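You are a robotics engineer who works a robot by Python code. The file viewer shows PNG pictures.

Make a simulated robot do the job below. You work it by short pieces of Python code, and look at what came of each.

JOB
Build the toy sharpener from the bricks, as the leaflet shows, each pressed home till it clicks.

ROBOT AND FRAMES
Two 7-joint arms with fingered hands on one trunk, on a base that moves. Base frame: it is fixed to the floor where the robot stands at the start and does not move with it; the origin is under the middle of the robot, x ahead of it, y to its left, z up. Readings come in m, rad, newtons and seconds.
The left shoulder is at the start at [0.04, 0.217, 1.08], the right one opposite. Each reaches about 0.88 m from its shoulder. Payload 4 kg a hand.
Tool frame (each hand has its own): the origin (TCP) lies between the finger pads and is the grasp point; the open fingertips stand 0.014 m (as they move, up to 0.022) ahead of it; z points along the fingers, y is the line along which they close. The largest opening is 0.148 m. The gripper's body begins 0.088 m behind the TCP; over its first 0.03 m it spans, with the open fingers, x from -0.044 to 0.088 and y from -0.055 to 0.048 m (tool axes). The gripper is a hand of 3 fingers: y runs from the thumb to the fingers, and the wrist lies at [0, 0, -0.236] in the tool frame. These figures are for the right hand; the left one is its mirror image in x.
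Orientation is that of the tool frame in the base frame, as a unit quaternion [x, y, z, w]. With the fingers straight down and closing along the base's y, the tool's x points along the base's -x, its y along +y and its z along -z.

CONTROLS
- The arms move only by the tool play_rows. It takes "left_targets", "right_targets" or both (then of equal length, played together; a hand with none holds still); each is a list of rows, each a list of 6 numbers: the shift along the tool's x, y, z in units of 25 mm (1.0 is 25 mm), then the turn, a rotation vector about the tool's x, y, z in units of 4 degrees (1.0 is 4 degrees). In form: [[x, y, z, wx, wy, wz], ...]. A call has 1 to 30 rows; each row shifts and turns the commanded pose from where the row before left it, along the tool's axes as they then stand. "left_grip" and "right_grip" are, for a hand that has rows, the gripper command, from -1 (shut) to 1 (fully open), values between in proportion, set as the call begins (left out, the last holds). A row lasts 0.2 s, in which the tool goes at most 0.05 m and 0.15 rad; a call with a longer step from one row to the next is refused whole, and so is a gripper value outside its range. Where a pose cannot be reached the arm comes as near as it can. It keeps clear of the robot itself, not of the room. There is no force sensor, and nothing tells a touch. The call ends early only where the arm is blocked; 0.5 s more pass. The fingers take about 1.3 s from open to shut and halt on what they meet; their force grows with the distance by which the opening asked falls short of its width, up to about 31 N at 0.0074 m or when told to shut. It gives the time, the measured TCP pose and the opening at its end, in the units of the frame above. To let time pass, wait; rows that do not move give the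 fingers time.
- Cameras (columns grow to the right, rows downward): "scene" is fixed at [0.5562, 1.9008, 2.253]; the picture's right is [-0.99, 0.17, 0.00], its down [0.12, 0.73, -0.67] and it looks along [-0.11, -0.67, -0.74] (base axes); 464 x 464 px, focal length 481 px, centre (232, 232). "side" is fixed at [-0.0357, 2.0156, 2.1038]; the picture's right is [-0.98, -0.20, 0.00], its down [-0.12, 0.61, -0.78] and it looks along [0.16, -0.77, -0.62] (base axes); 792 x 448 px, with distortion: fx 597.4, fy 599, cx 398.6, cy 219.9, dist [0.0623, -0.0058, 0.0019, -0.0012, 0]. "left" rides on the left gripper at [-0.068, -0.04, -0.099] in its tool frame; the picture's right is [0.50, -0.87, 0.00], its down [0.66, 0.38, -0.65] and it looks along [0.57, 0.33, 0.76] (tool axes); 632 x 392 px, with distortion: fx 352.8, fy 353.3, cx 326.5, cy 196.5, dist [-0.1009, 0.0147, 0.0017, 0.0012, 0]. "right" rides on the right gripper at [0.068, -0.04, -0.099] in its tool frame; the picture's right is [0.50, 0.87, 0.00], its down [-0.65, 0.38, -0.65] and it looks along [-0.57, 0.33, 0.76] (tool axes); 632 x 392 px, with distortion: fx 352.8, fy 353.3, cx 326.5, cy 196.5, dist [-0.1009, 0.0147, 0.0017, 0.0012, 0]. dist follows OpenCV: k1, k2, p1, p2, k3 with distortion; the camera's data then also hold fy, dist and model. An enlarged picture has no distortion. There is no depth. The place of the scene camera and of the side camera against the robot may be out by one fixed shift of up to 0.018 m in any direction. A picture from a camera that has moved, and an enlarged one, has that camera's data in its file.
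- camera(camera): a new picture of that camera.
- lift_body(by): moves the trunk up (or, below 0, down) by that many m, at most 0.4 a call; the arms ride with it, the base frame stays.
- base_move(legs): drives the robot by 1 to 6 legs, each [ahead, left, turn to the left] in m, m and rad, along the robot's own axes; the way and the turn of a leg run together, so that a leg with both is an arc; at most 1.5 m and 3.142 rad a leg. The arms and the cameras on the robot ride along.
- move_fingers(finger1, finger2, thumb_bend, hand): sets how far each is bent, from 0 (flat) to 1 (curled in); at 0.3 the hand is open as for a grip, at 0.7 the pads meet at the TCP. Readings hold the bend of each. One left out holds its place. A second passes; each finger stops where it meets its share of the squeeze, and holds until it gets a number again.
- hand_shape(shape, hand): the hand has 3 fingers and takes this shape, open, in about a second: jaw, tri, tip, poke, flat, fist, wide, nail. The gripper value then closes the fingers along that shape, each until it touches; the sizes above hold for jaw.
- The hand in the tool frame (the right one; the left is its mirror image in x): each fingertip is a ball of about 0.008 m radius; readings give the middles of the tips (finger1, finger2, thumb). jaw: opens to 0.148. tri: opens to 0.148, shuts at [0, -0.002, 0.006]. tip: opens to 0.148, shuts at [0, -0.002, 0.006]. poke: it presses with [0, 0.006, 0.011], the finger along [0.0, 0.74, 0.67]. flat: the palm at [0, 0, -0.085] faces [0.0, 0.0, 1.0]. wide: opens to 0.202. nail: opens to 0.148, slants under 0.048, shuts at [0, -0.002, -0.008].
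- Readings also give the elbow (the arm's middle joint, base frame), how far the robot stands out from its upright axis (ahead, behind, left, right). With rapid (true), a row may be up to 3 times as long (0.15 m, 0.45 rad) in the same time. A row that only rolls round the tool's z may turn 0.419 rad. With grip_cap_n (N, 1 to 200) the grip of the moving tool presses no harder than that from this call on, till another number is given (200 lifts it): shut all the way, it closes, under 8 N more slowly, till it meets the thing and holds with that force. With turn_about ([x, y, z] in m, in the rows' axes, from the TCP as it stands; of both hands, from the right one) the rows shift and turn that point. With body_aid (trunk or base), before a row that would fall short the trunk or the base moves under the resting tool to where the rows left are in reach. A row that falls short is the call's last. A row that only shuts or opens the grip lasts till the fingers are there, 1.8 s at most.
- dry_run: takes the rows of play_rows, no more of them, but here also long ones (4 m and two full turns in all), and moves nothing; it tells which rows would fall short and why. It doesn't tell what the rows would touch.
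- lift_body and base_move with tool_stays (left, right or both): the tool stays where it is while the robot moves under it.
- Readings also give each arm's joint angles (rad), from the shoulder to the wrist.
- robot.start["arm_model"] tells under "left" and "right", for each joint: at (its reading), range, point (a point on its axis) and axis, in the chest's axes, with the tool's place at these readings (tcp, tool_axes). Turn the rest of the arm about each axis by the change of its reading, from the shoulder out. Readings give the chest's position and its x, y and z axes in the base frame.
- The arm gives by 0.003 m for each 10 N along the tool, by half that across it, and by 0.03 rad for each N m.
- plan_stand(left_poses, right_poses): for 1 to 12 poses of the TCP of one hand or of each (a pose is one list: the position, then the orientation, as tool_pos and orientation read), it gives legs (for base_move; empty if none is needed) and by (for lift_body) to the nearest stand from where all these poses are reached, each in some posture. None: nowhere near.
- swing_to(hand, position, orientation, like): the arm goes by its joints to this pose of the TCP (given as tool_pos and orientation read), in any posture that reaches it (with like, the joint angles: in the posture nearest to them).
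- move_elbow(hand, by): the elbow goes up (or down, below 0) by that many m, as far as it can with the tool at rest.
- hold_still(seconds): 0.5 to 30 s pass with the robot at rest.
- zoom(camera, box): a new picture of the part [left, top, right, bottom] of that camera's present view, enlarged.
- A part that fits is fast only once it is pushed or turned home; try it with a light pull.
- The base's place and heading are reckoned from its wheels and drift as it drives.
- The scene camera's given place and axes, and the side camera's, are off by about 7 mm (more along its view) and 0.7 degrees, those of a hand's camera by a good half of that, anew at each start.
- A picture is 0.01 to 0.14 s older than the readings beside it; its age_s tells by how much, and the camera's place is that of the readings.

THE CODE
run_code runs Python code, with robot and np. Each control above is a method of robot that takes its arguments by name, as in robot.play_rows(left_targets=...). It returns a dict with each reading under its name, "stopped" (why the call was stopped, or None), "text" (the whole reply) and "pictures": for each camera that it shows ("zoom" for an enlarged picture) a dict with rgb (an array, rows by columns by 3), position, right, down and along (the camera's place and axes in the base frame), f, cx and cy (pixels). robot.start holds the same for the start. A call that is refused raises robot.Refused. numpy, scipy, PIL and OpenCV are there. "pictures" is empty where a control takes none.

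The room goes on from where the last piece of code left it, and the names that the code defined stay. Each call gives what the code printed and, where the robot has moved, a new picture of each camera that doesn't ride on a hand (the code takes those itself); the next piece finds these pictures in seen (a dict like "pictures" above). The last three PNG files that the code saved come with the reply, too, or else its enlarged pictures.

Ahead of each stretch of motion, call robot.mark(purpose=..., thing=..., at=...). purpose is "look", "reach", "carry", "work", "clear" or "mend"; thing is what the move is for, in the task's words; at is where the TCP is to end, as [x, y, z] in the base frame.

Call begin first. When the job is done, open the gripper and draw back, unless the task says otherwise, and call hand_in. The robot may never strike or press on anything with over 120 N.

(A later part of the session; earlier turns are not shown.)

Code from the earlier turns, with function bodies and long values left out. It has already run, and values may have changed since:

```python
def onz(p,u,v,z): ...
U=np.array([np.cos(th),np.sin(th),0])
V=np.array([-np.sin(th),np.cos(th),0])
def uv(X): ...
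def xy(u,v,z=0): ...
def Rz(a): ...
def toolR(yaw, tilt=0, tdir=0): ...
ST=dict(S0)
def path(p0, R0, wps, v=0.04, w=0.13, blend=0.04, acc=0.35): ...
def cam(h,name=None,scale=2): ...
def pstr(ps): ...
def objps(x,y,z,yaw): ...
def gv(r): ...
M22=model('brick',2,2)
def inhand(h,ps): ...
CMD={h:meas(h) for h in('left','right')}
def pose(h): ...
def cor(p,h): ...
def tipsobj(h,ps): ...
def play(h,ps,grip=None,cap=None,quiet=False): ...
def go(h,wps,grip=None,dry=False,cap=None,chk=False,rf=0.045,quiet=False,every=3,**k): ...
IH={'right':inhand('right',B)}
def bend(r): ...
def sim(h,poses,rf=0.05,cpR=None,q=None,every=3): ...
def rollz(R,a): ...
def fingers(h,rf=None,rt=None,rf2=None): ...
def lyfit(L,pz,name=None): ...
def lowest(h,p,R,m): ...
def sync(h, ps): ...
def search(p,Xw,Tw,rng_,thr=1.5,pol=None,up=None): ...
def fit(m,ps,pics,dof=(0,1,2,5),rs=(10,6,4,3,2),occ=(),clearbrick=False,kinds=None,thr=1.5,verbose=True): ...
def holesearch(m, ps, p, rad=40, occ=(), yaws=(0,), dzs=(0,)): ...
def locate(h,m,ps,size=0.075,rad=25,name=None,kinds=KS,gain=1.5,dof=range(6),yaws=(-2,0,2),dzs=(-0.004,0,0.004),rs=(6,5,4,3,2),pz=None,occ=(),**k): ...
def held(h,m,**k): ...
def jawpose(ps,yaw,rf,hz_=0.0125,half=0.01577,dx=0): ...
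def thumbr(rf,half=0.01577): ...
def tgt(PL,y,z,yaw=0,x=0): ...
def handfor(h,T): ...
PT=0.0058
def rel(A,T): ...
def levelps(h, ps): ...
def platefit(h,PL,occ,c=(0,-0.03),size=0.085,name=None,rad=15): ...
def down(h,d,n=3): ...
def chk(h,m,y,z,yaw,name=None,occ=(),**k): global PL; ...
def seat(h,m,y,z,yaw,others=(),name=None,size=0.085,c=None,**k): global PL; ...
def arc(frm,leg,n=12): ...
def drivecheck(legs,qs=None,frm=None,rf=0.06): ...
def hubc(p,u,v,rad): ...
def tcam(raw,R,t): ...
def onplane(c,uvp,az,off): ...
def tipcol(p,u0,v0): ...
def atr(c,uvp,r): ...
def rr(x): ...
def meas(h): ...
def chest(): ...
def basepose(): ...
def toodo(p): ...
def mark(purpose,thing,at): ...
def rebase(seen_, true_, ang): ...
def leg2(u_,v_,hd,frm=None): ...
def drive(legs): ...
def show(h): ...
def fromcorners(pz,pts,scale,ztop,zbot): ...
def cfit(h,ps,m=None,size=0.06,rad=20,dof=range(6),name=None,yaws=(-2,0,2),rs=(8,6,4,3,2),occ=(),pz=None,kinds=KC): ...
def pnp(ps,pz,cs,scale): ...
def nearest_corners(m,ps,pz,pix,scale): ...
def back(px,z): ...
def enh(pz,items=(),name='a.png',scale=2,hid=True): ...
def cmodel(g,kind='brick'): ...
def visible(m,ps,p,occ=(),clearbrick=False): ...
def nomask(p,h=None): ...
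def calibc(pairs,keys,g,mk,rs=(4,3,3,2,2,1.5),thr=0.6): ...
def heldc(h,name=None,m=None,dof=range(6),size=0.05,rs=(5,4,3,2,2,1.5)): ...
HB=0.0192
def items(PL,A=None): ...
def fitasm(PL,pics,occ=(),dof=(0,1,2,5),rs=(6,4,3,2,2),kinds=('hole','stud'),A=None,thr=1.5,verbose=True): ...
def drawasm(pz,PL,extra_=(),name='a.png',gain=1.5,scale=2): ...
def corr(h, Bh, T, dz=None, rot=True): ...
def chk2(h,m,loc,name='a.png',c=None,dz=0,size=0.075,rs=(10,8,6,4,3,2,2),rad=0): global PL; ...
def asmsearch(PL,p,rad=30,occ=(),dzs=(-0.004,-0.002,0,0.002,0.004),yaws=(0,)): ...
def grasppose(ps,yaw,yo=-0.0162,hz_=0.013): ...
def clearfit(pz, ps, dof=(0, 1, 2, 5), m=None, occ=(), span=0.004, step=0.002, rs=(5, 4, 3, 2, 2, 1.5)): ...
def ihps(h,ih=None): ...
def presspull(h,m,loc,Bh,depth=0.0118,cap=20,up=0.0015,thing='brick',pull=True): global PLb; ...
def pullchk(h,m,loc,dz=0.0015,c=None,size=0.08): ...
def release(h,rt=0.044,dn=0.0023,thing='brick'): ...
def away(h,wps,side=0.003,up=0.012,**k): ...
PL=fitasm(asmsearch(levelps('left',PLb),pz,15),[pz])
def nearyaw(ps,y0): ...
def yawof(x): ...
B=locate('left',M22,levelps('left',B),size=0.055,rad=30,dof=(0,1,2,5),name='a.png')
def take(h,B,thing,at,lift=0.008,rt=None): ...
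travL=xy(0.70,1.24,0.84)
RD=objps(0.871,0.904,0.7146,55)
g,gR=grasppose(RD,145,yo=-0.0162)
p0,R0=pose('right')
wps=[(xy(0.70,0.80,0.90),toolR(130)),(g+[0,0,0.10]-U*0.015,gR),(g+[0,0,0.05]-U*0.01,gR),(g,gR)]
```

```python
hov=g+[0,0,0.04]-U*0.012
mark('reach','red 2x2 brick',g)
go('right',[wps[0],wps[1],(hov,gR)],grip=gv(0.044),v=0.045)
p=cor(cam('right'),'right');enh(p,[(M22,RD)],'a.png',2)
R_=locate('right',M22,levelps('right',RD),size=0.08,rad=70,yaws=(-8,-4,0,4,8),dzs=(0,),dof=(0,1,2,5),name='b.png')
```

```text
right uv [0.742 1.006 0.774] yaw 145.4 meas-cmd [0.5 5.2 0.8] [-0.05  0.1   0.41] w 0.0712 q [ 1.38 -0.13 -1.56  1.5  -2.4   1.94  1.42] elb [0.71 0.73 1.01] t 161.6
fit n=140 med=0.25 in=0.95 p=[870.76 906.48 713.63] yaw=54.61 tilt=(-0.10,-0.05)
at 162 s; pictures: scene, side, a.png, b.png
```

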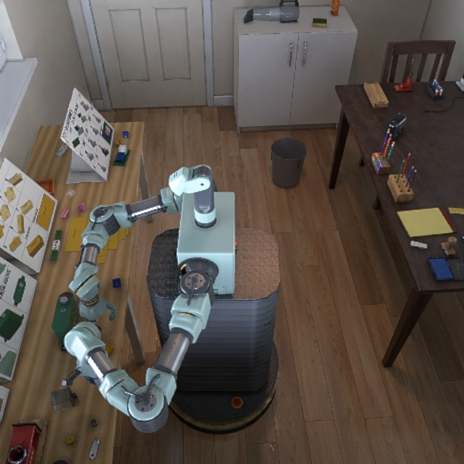

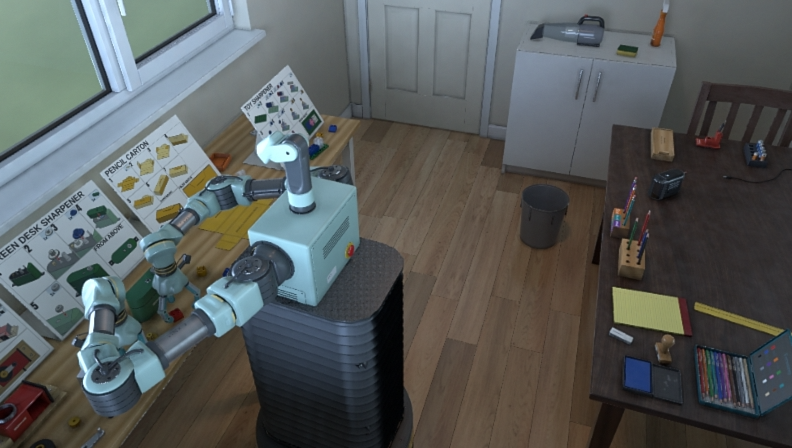

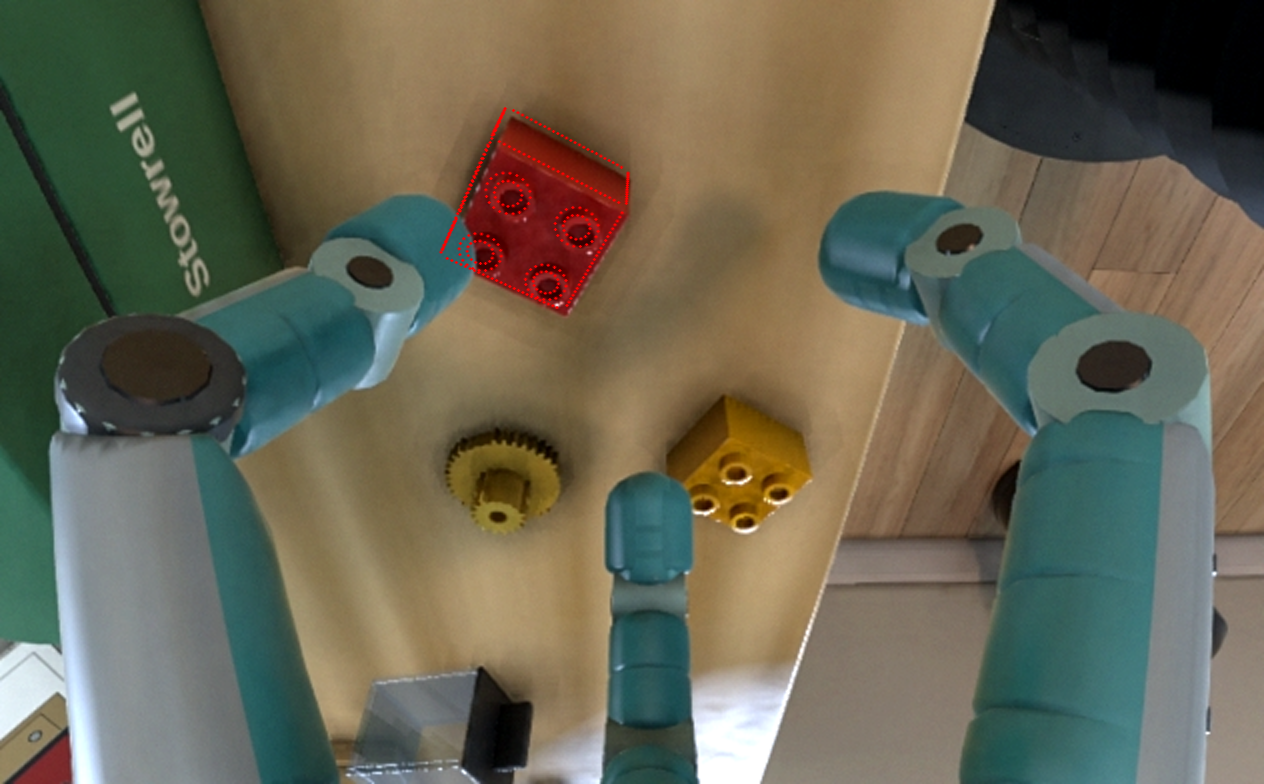

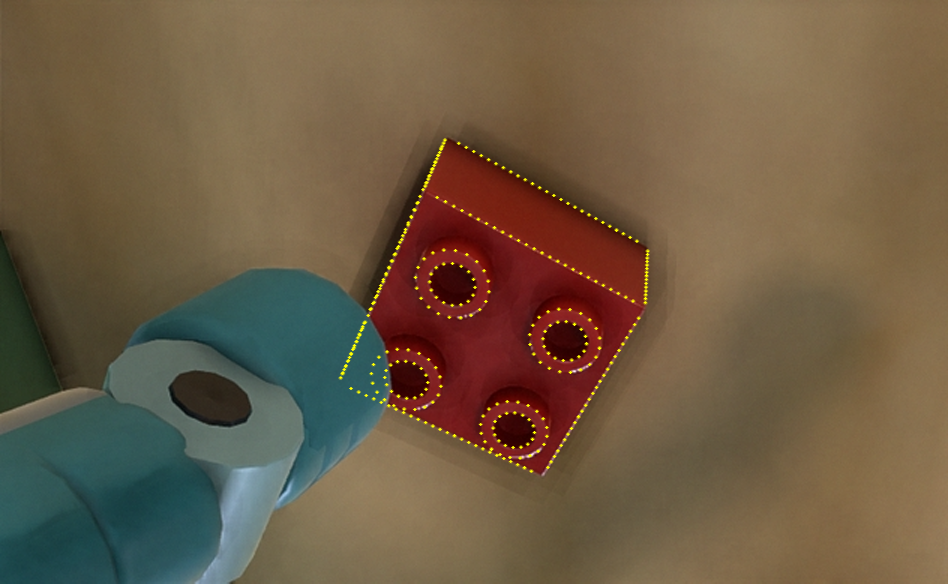

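```python
e=[uv(onz(p,a/2,b/2,0.714)) for a,b in((200,0),(285,265))];print(e)
g,gR=grasppose(R_,nearyaw(R_,145),yo=-0.0162)
kn=uv(g+gR@[0,-0.063,-0.043]);print('thumb knuckle',kn)
if kn[0]+0.014<min(e[0][0],e[1][0])-0.008:
    fingers('right',0.0085,None)
    go('right',[(g+[0,0,0.024],gR),(g,gR)],v=0.012,blend=0.006)
    R_=locate('right',M22,levelps('right',R_),size=0.055,rad=30,dof=(0,1,2,5),name='a.png');print(pstr(inhand('right',R_)),tipsobj('right',R_).tolist())
```

```text
[array([0.839 , 0.9469, 0.714 ]), array([0.8391, 1.0132, 0.714 ])]
thumb knuckle [0.8086 0.9724 0.7756]
t 163.0 w 0.0435 [0.61, 0.61, 0.5] [[19.5, 11.4, 8.4], [-19.9, 11.5, 9.4], [0.2, -44.0, 6.2]] []
right uv [0.754 1.009 0.735] yaw 144.9 meas-cmd [1.3 5.6 2.3] [-0.21  0.15  0.29] w 0.0346 q [ 1.31 -0.15 -1.6   1.4  -2.42  1.87  1.4 ] elb [0.7  0.73 0.99] t 164.8
fit n=155 med=0.23 in=0.95 p=[872.22 905.07 713.36] yaw=55.21 tilt=(-0.15,-0.21)
p=[  0.3  -18.2   19.27] yaw=179.40 tilt=(0.26,0.00) [[-23.2, -7.2, 13.1], [-23.1, 9.0, 13.0], [25.8, -0.1, 13.1]]
at 165 s; pictures: scene, side, a.png
```

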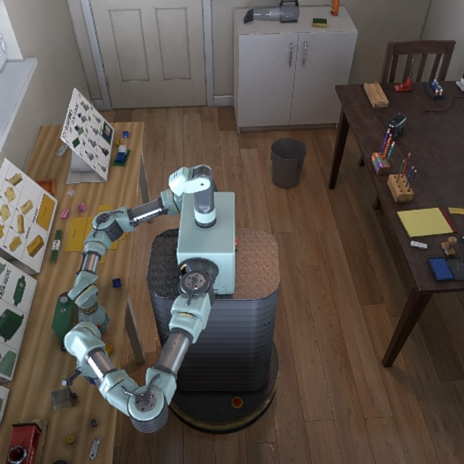

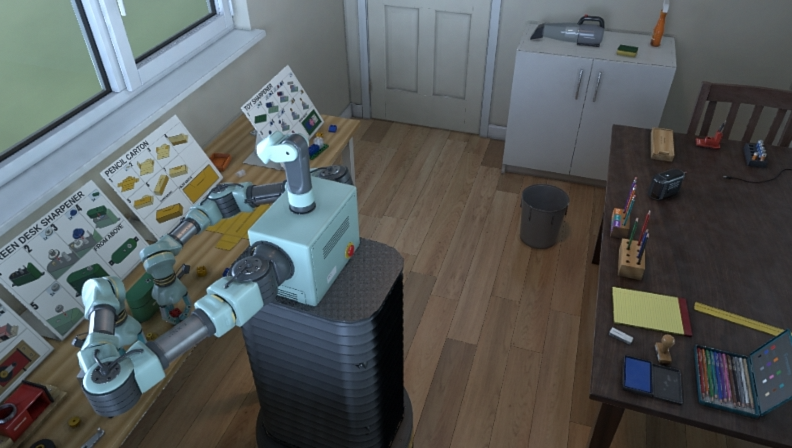

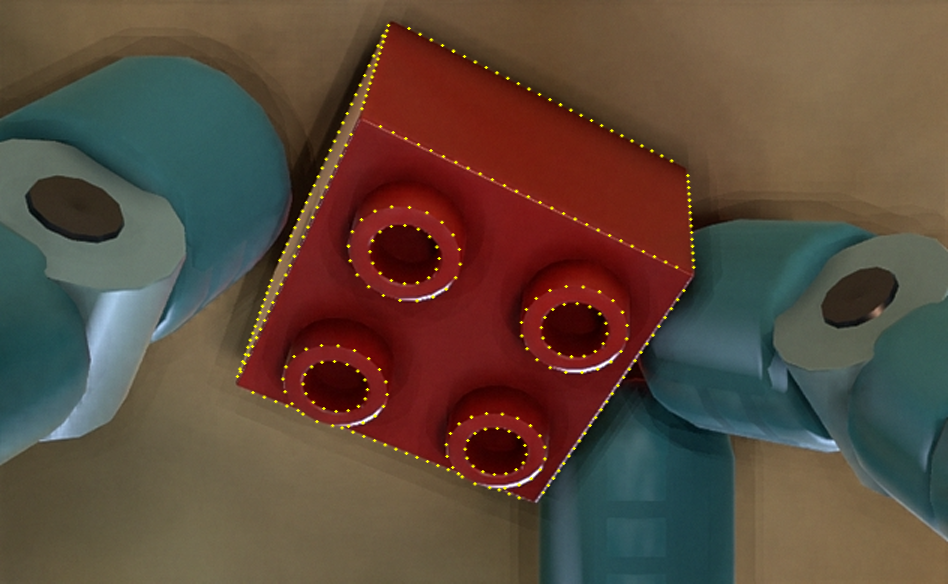

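```python
travR=xy(0.705,0.74,0.85)
take('right',R_,'red 2x2 brick',travR)
Rh=held('right',M22,size=0.055,rad=25,name='a.png');print(ST['right_bend'])
```

```text
t 165.8 w 0.0283 [0.68, 0.68, 0.56] [[8.4, 7.2, 6.0], [-8.4, 6.8, 6.4], [-0.2, -35.7, 6.3]] []
fit n=140 med=0.22 in=0.96 p=[868.5  906.39 721.98] yaw=57.17 tilt=(1.17,-0.58)
  in hand p=[  1.38 -14.41  18.65] yaw=177.43 tilt=(-0.21,-1.29) tips [[-19.7, -3.2, 13.0], [-21.1, 8.9, 12.1], [21.3, 0.2, 12.7]]
[0.7, 0.7, 0.55]
at 167 s; pictures: scene, side, a.png
```

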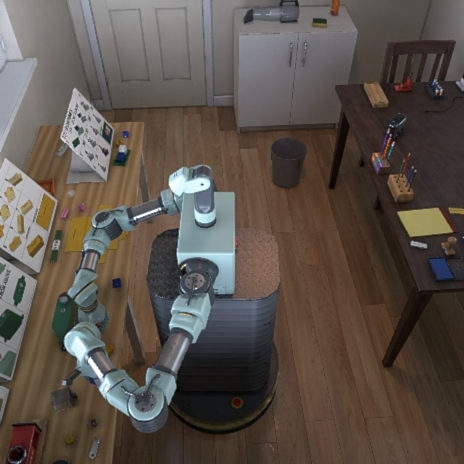

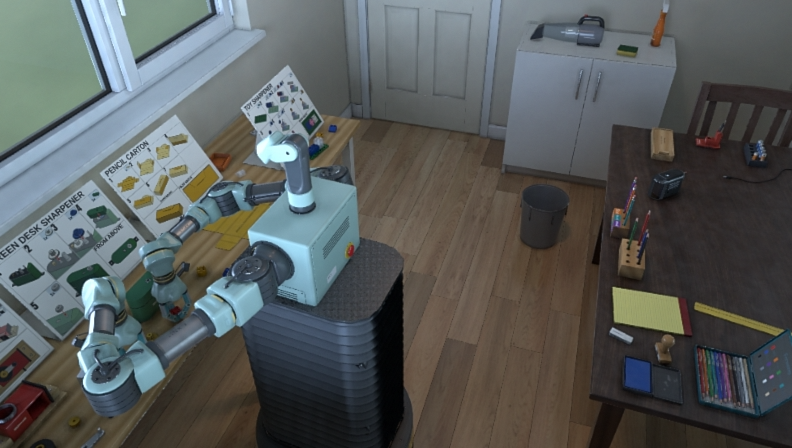

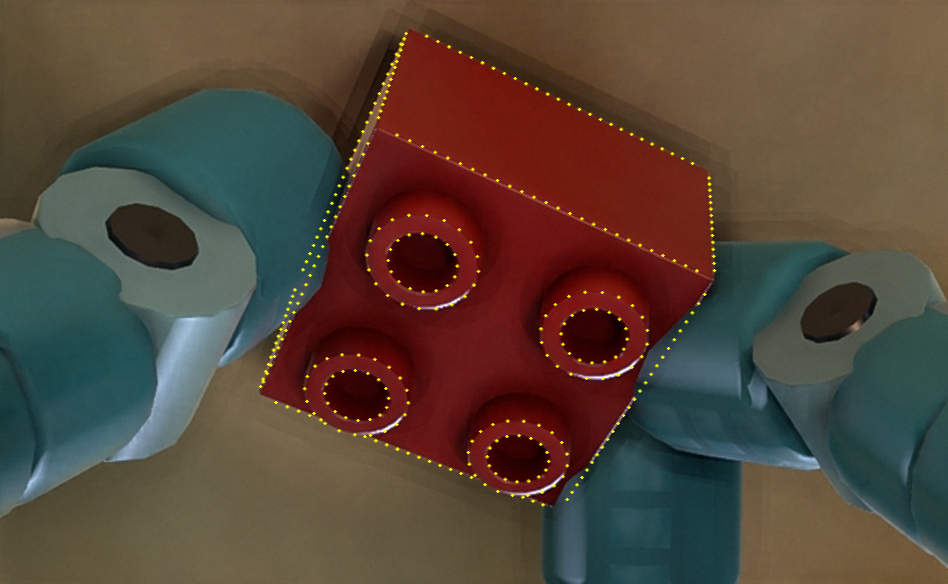

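```python
p0,R0=pose('right')
go('right',[(p0+[0,0,0.05]-U*0.01,R0),(travR,toolR(148))],chk=True,rf=(0.0085,0.036),every=100)
legs=[leg2(0.345,-0.08,-3.9)];print(legs);drivecheck(legs,frm=basepose())
Bh=held('left',M22,size=0.055,rad=10);Rh=held('right',M22,size=0.055,rad=10)
```

```text
0 [0.751 1.003 0.754] [ 1.34 -0.12 -1.58  1.44 -2.4   1.89  1.41] 0.0 [0.7  0.73 1.  ] [(0.025, 'table', 'Ttip'), (0.029, 'green', 'Tknuck'), (0.232, 'leaf2', 'Tknuck')]
9 [0.705 0.74  0.85 ] [ 1.51  0.62 -1.49  2.17 -2.24  2.01  1.26] 0.0 [0.65 0.47 1.07] [(0.121, 'table', 'Ttip'), (0.143, 'green', 'Tdist'), (0.314, 'leaf2', 'Tdist')]
worst (0.029, 'green', 'Tknuck', 0)
right uv [0.706 0.747 0.85 ] yaw 148.4 meas-cmd [1.5 7.1 0.5] [0.   0.   0.43] w 0.0278 q [ 1.53  0.6  -1.48  2.18 -2.23  2.02  1.29] elb [0.66 0.47 1.06] t 169.6
[[0.08870097182869009, -0.9649067067394662, 0.0006843795645273543]]
end [ 0.345 -0.08   0.   ] -3.9 base centre to bench >= 0.323 arms (0.081, 'green', 'Ttip', 'left')
fit n=130 med=0.24 in=0.95 p=[ 842.19 1151.38  821.84] yaw=68.00 tilt=(-1.24,0.84)
  in hand p=[  1.19 -13.59  18.16] yaw=182.00 tilt=(-0.37,1.45) tips [[-20.3, 7.8, 12.6], [-20.1, -5.1, 11.5], [21.3, 2.7, 11.8]]
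fit n=133 med=0.20 in=0.98 p=[792.56 650.76 831.3 ] yaw=59.85 tilt=(1.60,-0.27)
  in hand p=[  1.21 -14.62  18.7 ] yaw=178.15 tilt=(-0.62,-1.50) tips [[-19.2, -2.0, 12.7], [-21.5, 8.4, 12.1], [21.1, 0.2, 12.9]]
at 170 s; pictures: scene, side, 450_zoom.png, 452_zoom.png
```

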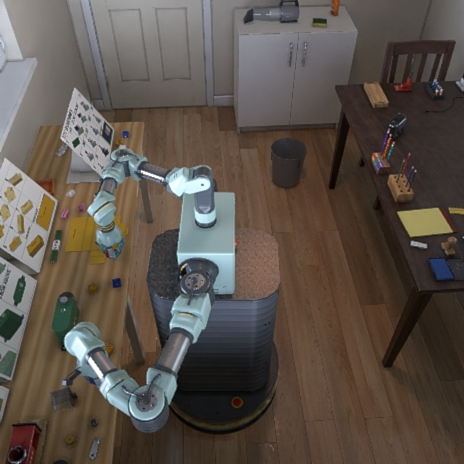

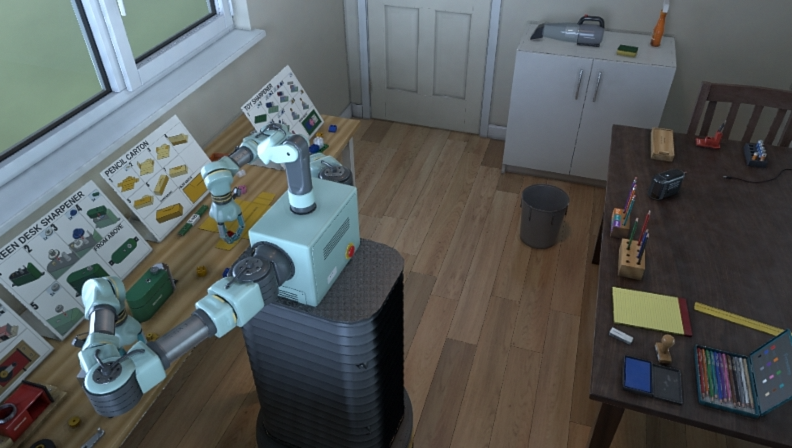

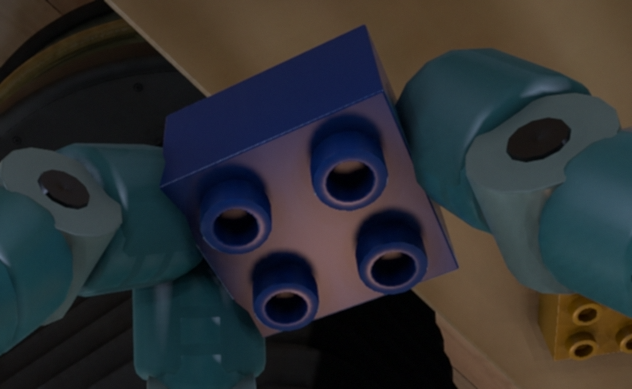

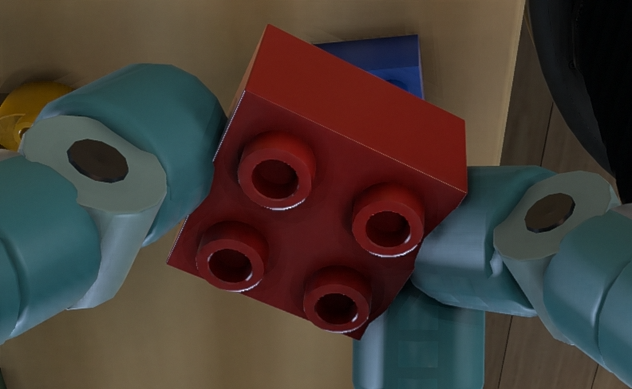

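```python
def resync():
    for h in CMD:
        p,R=CMD[h];m,mR=meas(h);CMD[h]=(np.r_[m[:2],p[2]],Rz(np.radians(yawof(mR)-yawof(R)))@R)
mark('carry','blue and red 2x2 bricks',pose('left')[0]+U*0.023-V*0.97)
drive(legs);resync()
p=cor(cam('right'),'right');drawasm(p,PL,[],'a.png',1.2)
p=cor(cam('left'),'left');drawasm(p,PL,[],'b.png',1.2)
```

```text
base [ 0.355 -0.102  0.   ] -2.6 [] t 174.9
at 175 s; pictures: scene, side, a.png, b.png
```

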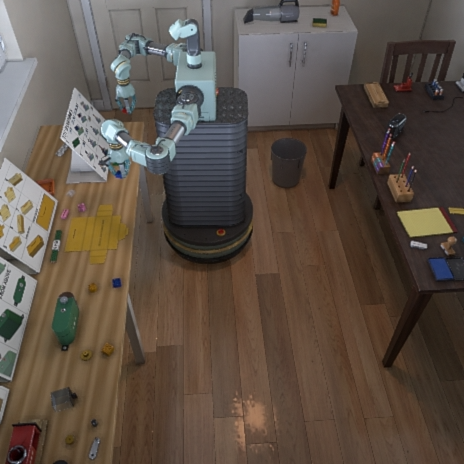

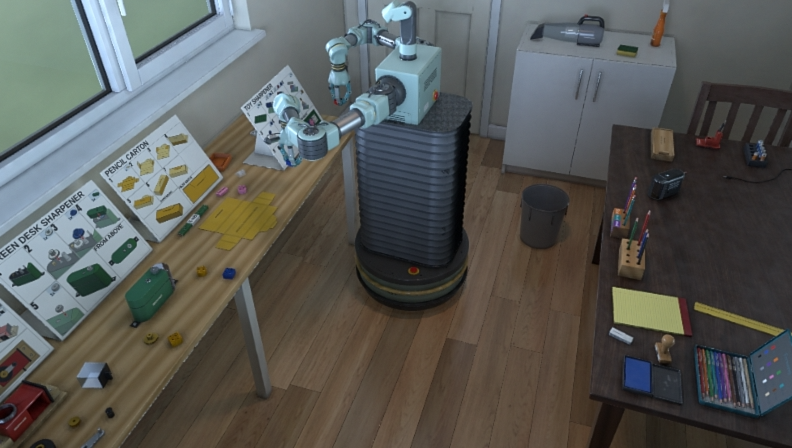

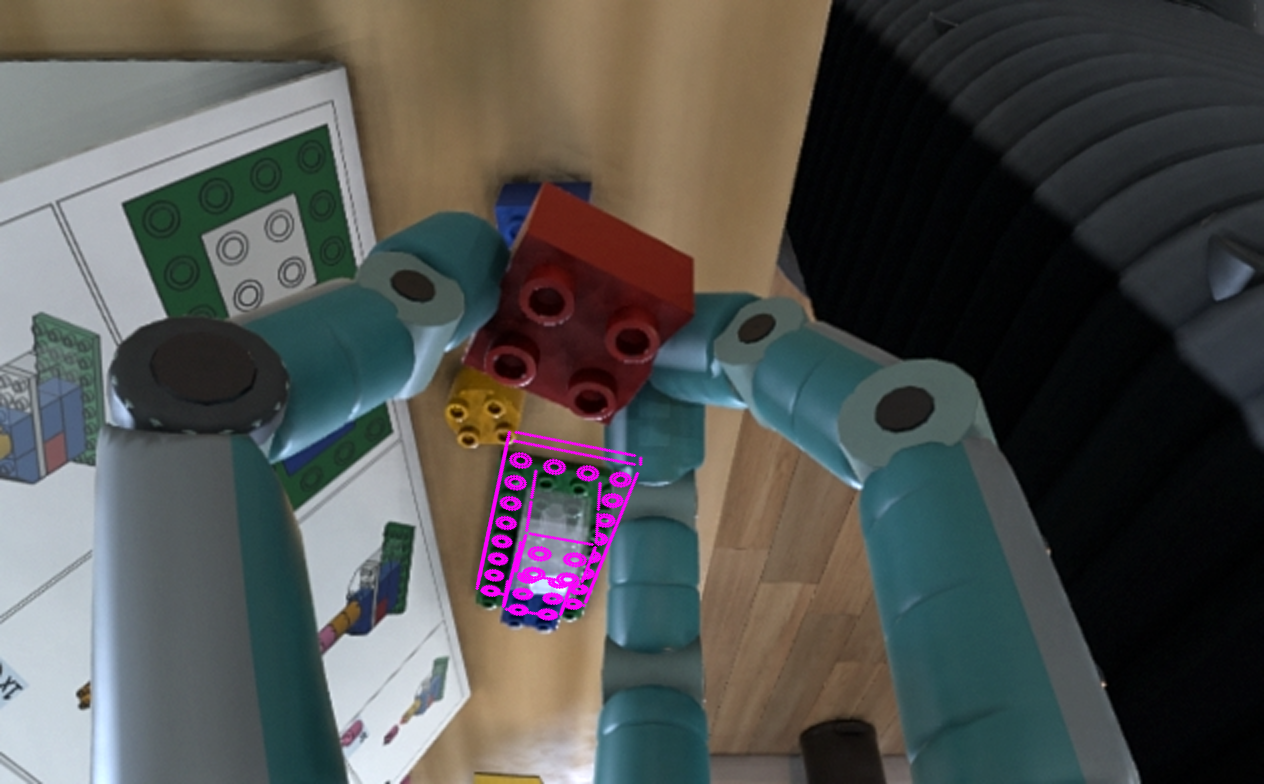

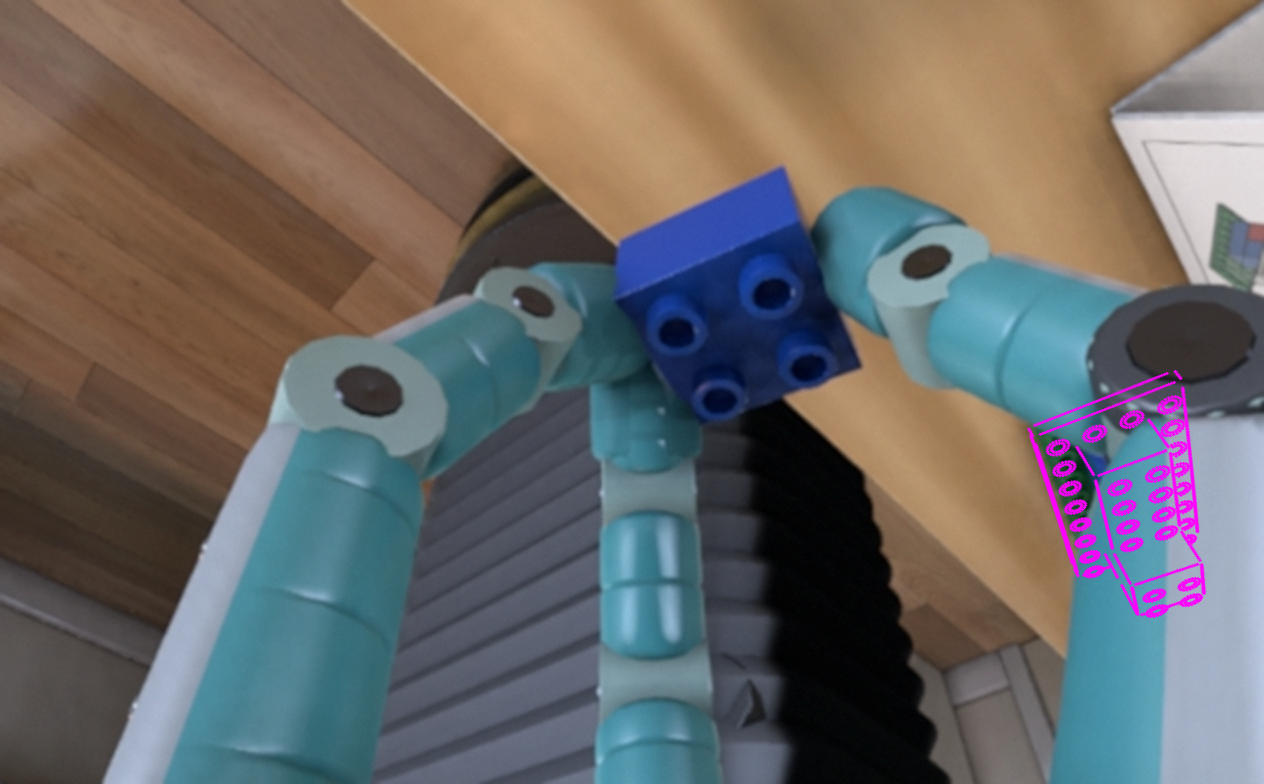

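```python
loc=(0,PT+HB,0)
hp,hR=handfor('left',tgt(PL,0.004,PT+HB+0.032))
mark('carry','blue 2x2 brick',hp-[0,0,0.028])
p0,R0=pose('left')
go('left',[(hp+[0,0,0.03]+V*0.05,hR),(hp,hR)],chk=True,rf=(0.0085,0.036),every=100)
Bh=chk2('left',M22,loc,c=[0,0.025,0.02],size=0.10,rad=45)
```

```text
0 [0.721 0.252 0.839] [ 1.49  1.33 -1.49  2.23 -2.21  1.94  0.1 ] 0.0 [0.53 0.46 1.07] [(0.11, 'table', 'Ttip'), (0.131, 'leaf', 'Tknuck'), (0.188, 'rib', 'Tknuck')]
9 [ 0.756 -0.009  0.79 ] [ 1.37  0.55 -1.5   2.08 -2.38  2.01  0.76] 0.0 [0.73 0.27 1.01] [(0.054, 'leaf', 'Tknuck'), (0.06, 'table', 'Ttip'), (0.082, 'rib', 'cam')]
worst (0.054, 'leaf', 'Tknuck', 9)
left uv [ 0.758 -0.011  0.792] yaw 165.4 meas-cmd [ 1.9 -2.4  1.7] [-0.04 -0.08 -0.08] w 0.0266 q [ 1.37  0.55 -1.49  2.1  -2.39  2.02  0.77] elb [0.73 0.26 1.02] t 177.7
  in hand p=[  1.15 -13.72  18.53] yaw=181.82 tilt=(-0.01,1.64) tips [[-20.3, 7.9, 13.0], [-20.2, -5.0, 12.0], [21.3, 2.6, 12.1]]
asm n=[(0, 236), (1, 152)] med=0.36 in=0.83 p=[ 760.69 -102.05  714.44] yaw=74.80 tilt=(0.08,-0.04)
off [ 0.1   7.67 31.94] mm, turn [ 0.35 -0.45 -1.15] deg meas-cmd [ 1.9 -2.4  1.7]
at 178 s; pictures: scene, side, a.png
```

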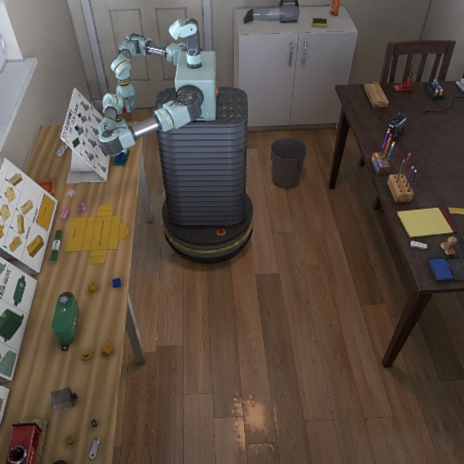

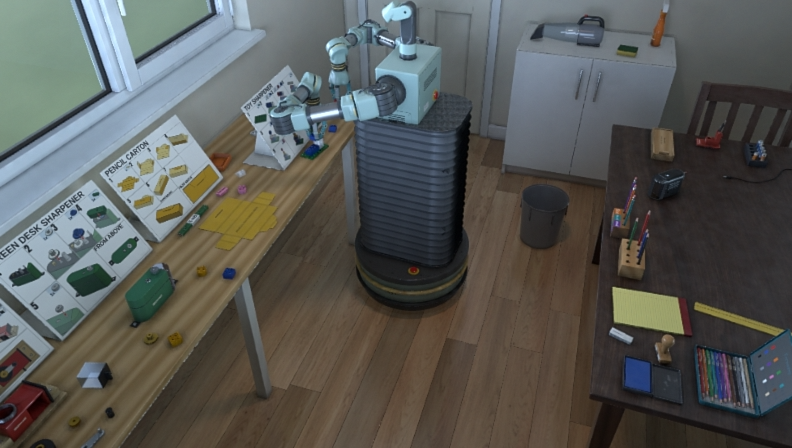

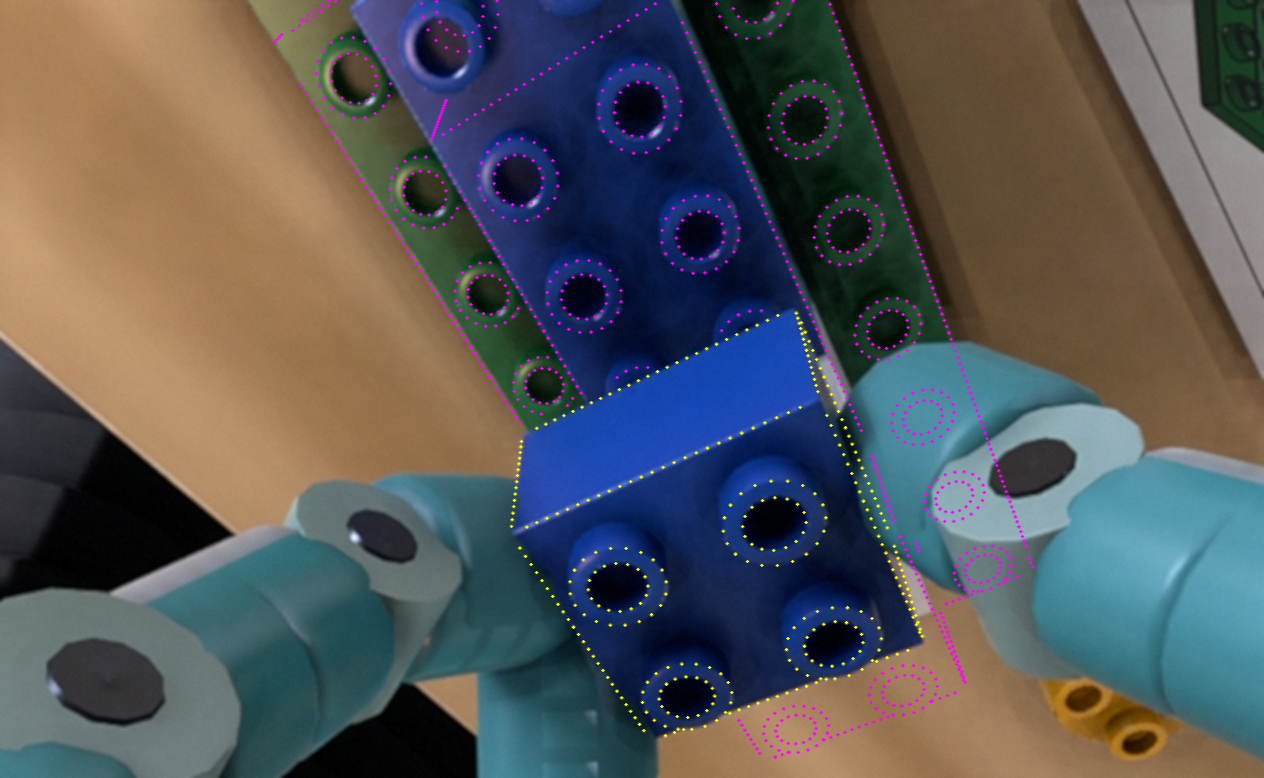

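```python
PL=(PL[0]+PL[1]@[0,0.016,0],PL[1])
Bh=chk2('left',M22,loc,c=[0,0.015,0.02],size=0.11)
```

```text
in hand p=[  1.13 -13.68  18.45] yaw=181.89 tilt=(-0.06,1.52) tips [[-20.3, 7.8, 12.9], [-20.2, -5.1, 11.9], [21.3, 2.6, 12.1]]
asm n=[(0, 220), (1, 182)] med=0.39 in=0.88 p=[764.91 -86.54 714.67] yaw=74.86 tilt=(0.08,-0.04)
off [ 0.04 -8.38 31.8 ] mm, turn [ 0.29 -0.33 -1.27] deg meas-cmd [ 1.9 -2.4  1.7]
at 178 s; pictures: a.png
```

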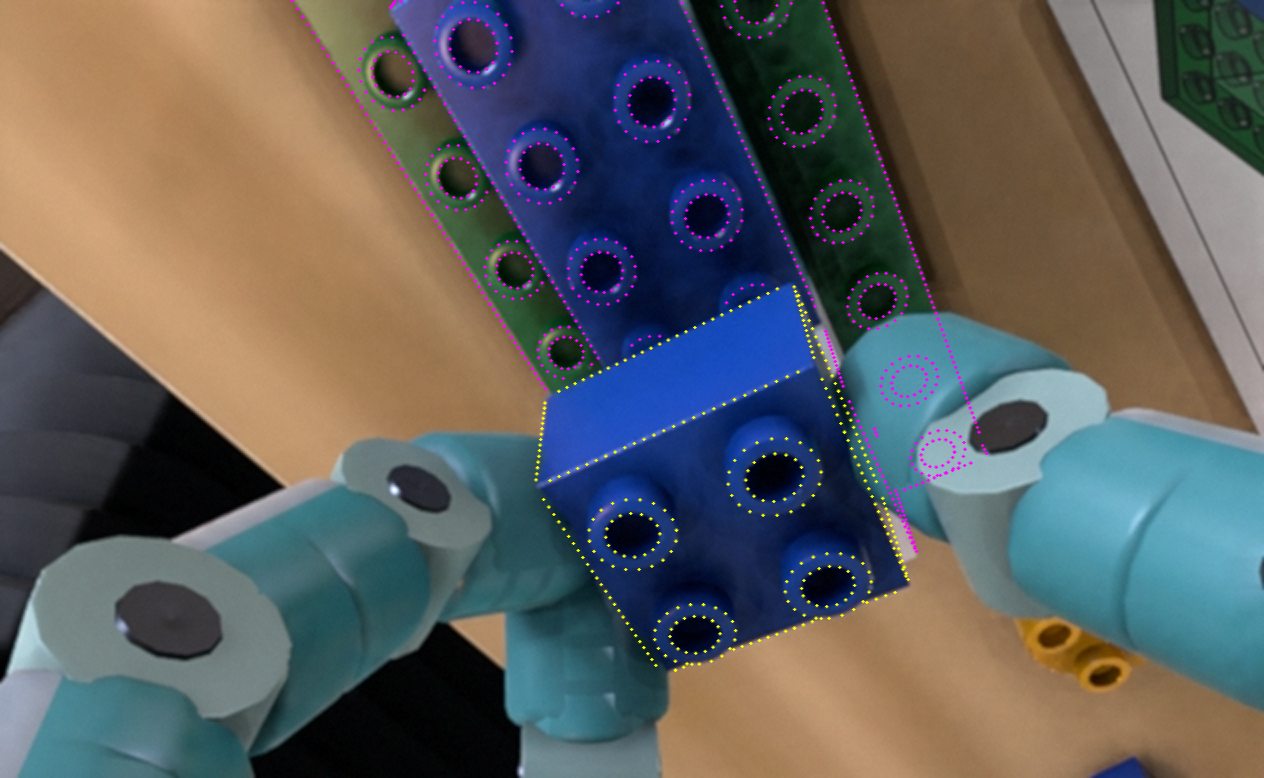

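```python
def viaT(h,Bh,locs,**k):
    return go(h,[corr(h,Bh,tgt(PL,*l)) for l in locs],**k)
viaT('left',Bh,[(0.0028,PT+HB+0.028),(0.0025,PT+HB+0.016),(0.0015,PT+HB+0.0055)],v=0.011,blend=0.003)
Bh=chk2('left',M22,loc,c=[0,0.02,0.022],size=0.085,rad=12)
```

```text
left uv [ 0.759 -0.002  0.767] yaw 166.9 meas-cmd [ 1.5 -3.2  3.2] [0.26 0.16 0.11] w 0.0266 q [ 1.32  0.57 -1.51  2.09 -2.42  1.98  0.77] elb [0.72 0.27 1.  ] t 179.4
  in hand p=[  0.98 -13.75  18.3 ] yaw=181.77 tilt=(0.08,1.60) tips [[-20.4, 7.8, 12.8], [-20.3, -5.1, 11.8], [21.2, 2.4, 11.9]]
asm n=[(0, 216), (1, 137)] med=0.40 in=0.85 p=[765.76 -87.28 713.79] yaw=74.63 tilt=(-0.16,0.26)
off [-0.78  2.02  6.53] mm, turn [0.36 0.24 0.34] deg meas-cmd [ 1.5 -3.2  3.2]
at 179 s; pictures: scene, side, a.png
```

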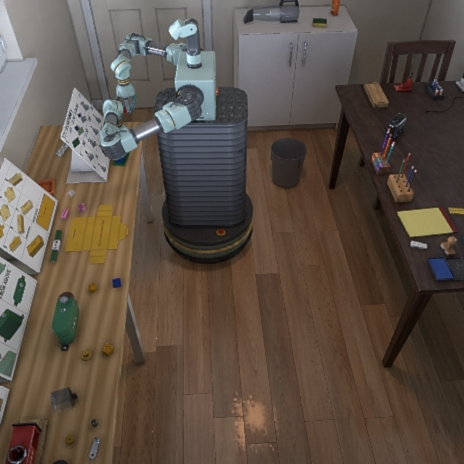

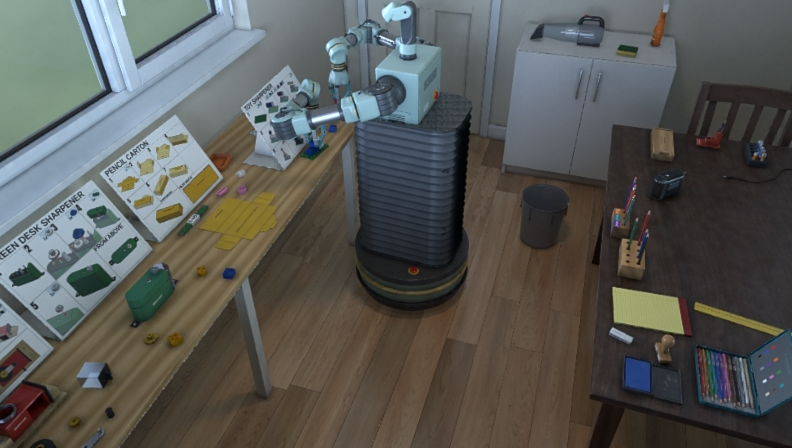

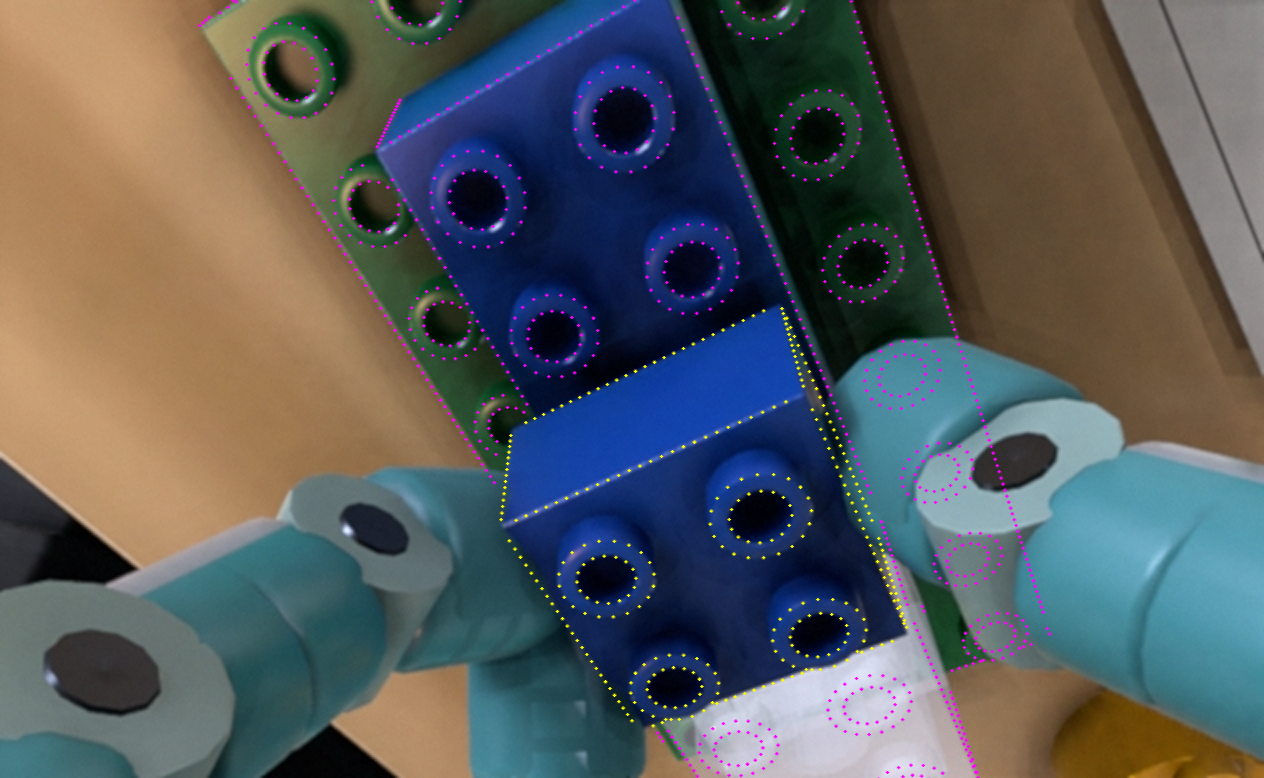

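```python
play('left',[corr('left',Bh,tgt(PL,*l)) for l in [(0.0004,PT+HB+0.0055),(0.0001,PT+HB+0.0047),(0.0001,PT+HB+0.0029)]])
Bh=chk2('left',M22,loc,c=[0,0.02,0.022],size=0.085,rad=12)
```

```text
left uv [ 0.758 -0.004  0.762] yaw 166.3 meas-cmd [ 0.3 -2.7  1.5] [ 0.05 -0.03 -0.11] w 0.0267 q [ 1.31  0.57 -1.51  2.09 -2.43  1.97  0.78] elb [0.72 0.27 1.  ] t 180.4
  in hand p=[  0.85 -13.59  18.08] yaw=181.81 tilt=(0.46,1.32) tips [[-20.3, 7.7, 12.4], [-20.2, -5.2, 11.5], [21.3, 2.4, 11.8]]
asm n=[(0, 206), (1, 135)] med=0.42 in=0.87 p=[765.71 -86.9  713.59] yaw=74.57 tilt=(0.03,0.05)
off [-0.14 -0.06  3.32] mm, turn [0.22 0.05 0.01] deg meas-cmd [ 0.3 -2.7  1.5]
at 180 s; pictures: scene, side, a.png
```

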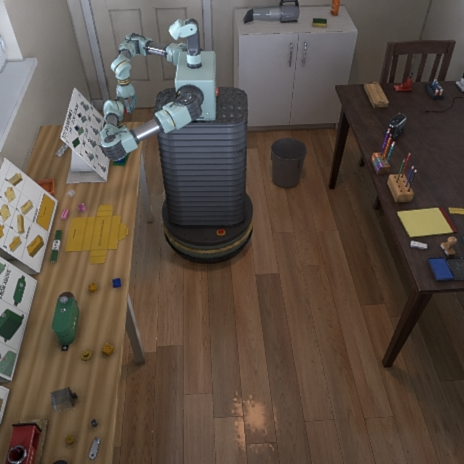

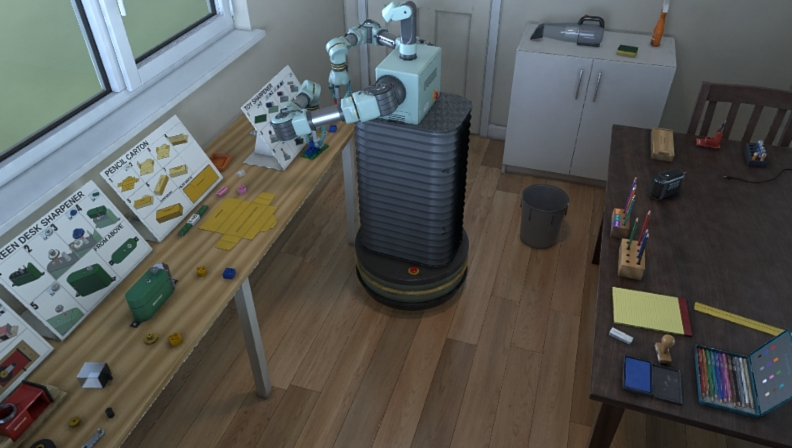

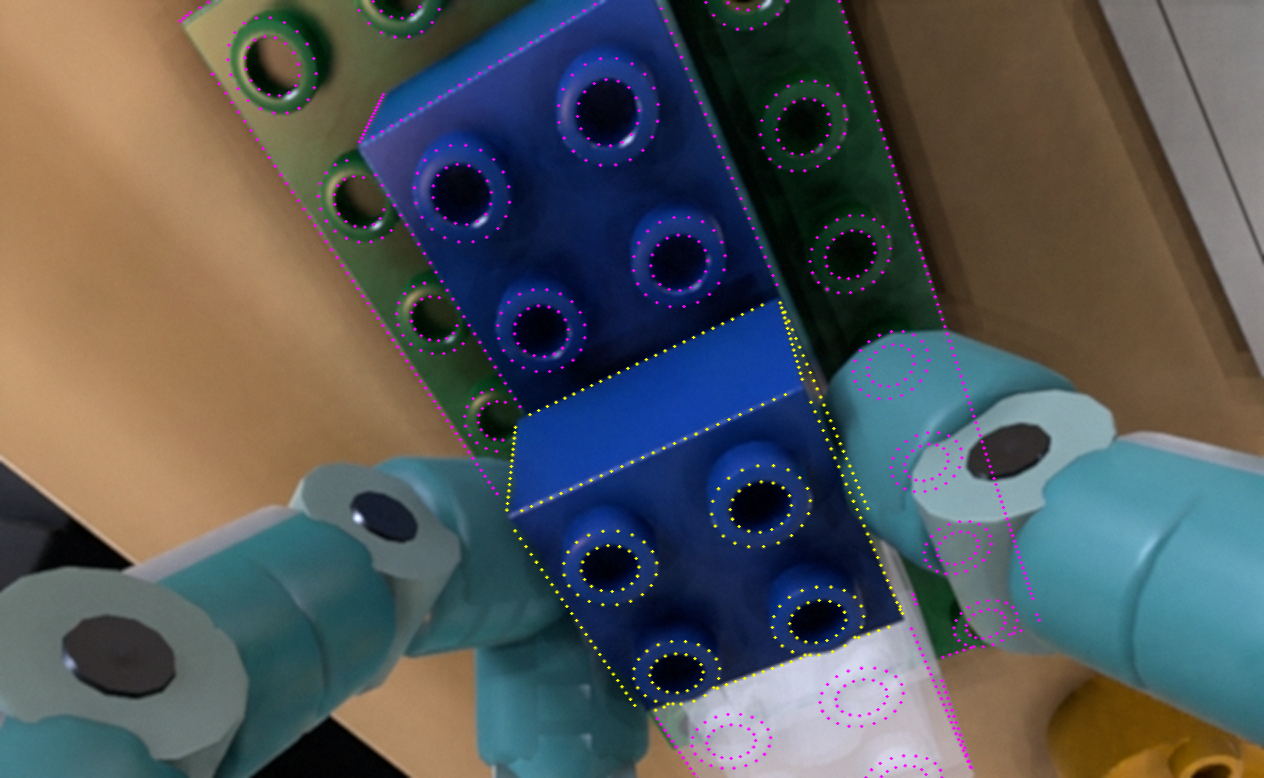

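```python
presspull('left',M22,loc,Bh,thing='blue 2x2 brick')
P=pullchk('left',M22,loc,c=[0,0.02,0.024],size=0.085)
```

```text
pressed: meas-cmd [-0.2 -1.8  8.6] [0.7, 0.7, 0.55]
left uv [ 0.759 -0.002  0.759] yaw 166.4 meas-cmd [ 0.9 -1.4  0.1] [ 0.1  -0.29  0.05] w 0.0291 q [ 1.3   0.58 -1.51  2.09 -2.43  1.96  0.77] elb [0.72 0.28 0.99] t 182.8
asm n=[(0, 226), (1, 135)] med=0.33 in=0.89 p=[765.37 -86.9  716.28] yaw=74.47 tilt=(0.45,0.21)
plate rose by 2.69 mm
brick fit n=83 med=0.18 in=1.00  off [ 0.05  0.06 -0.01] mm, turn [0.27 0.15 0.07] deg
at 183 s; pictures: scene, side, a.png
```

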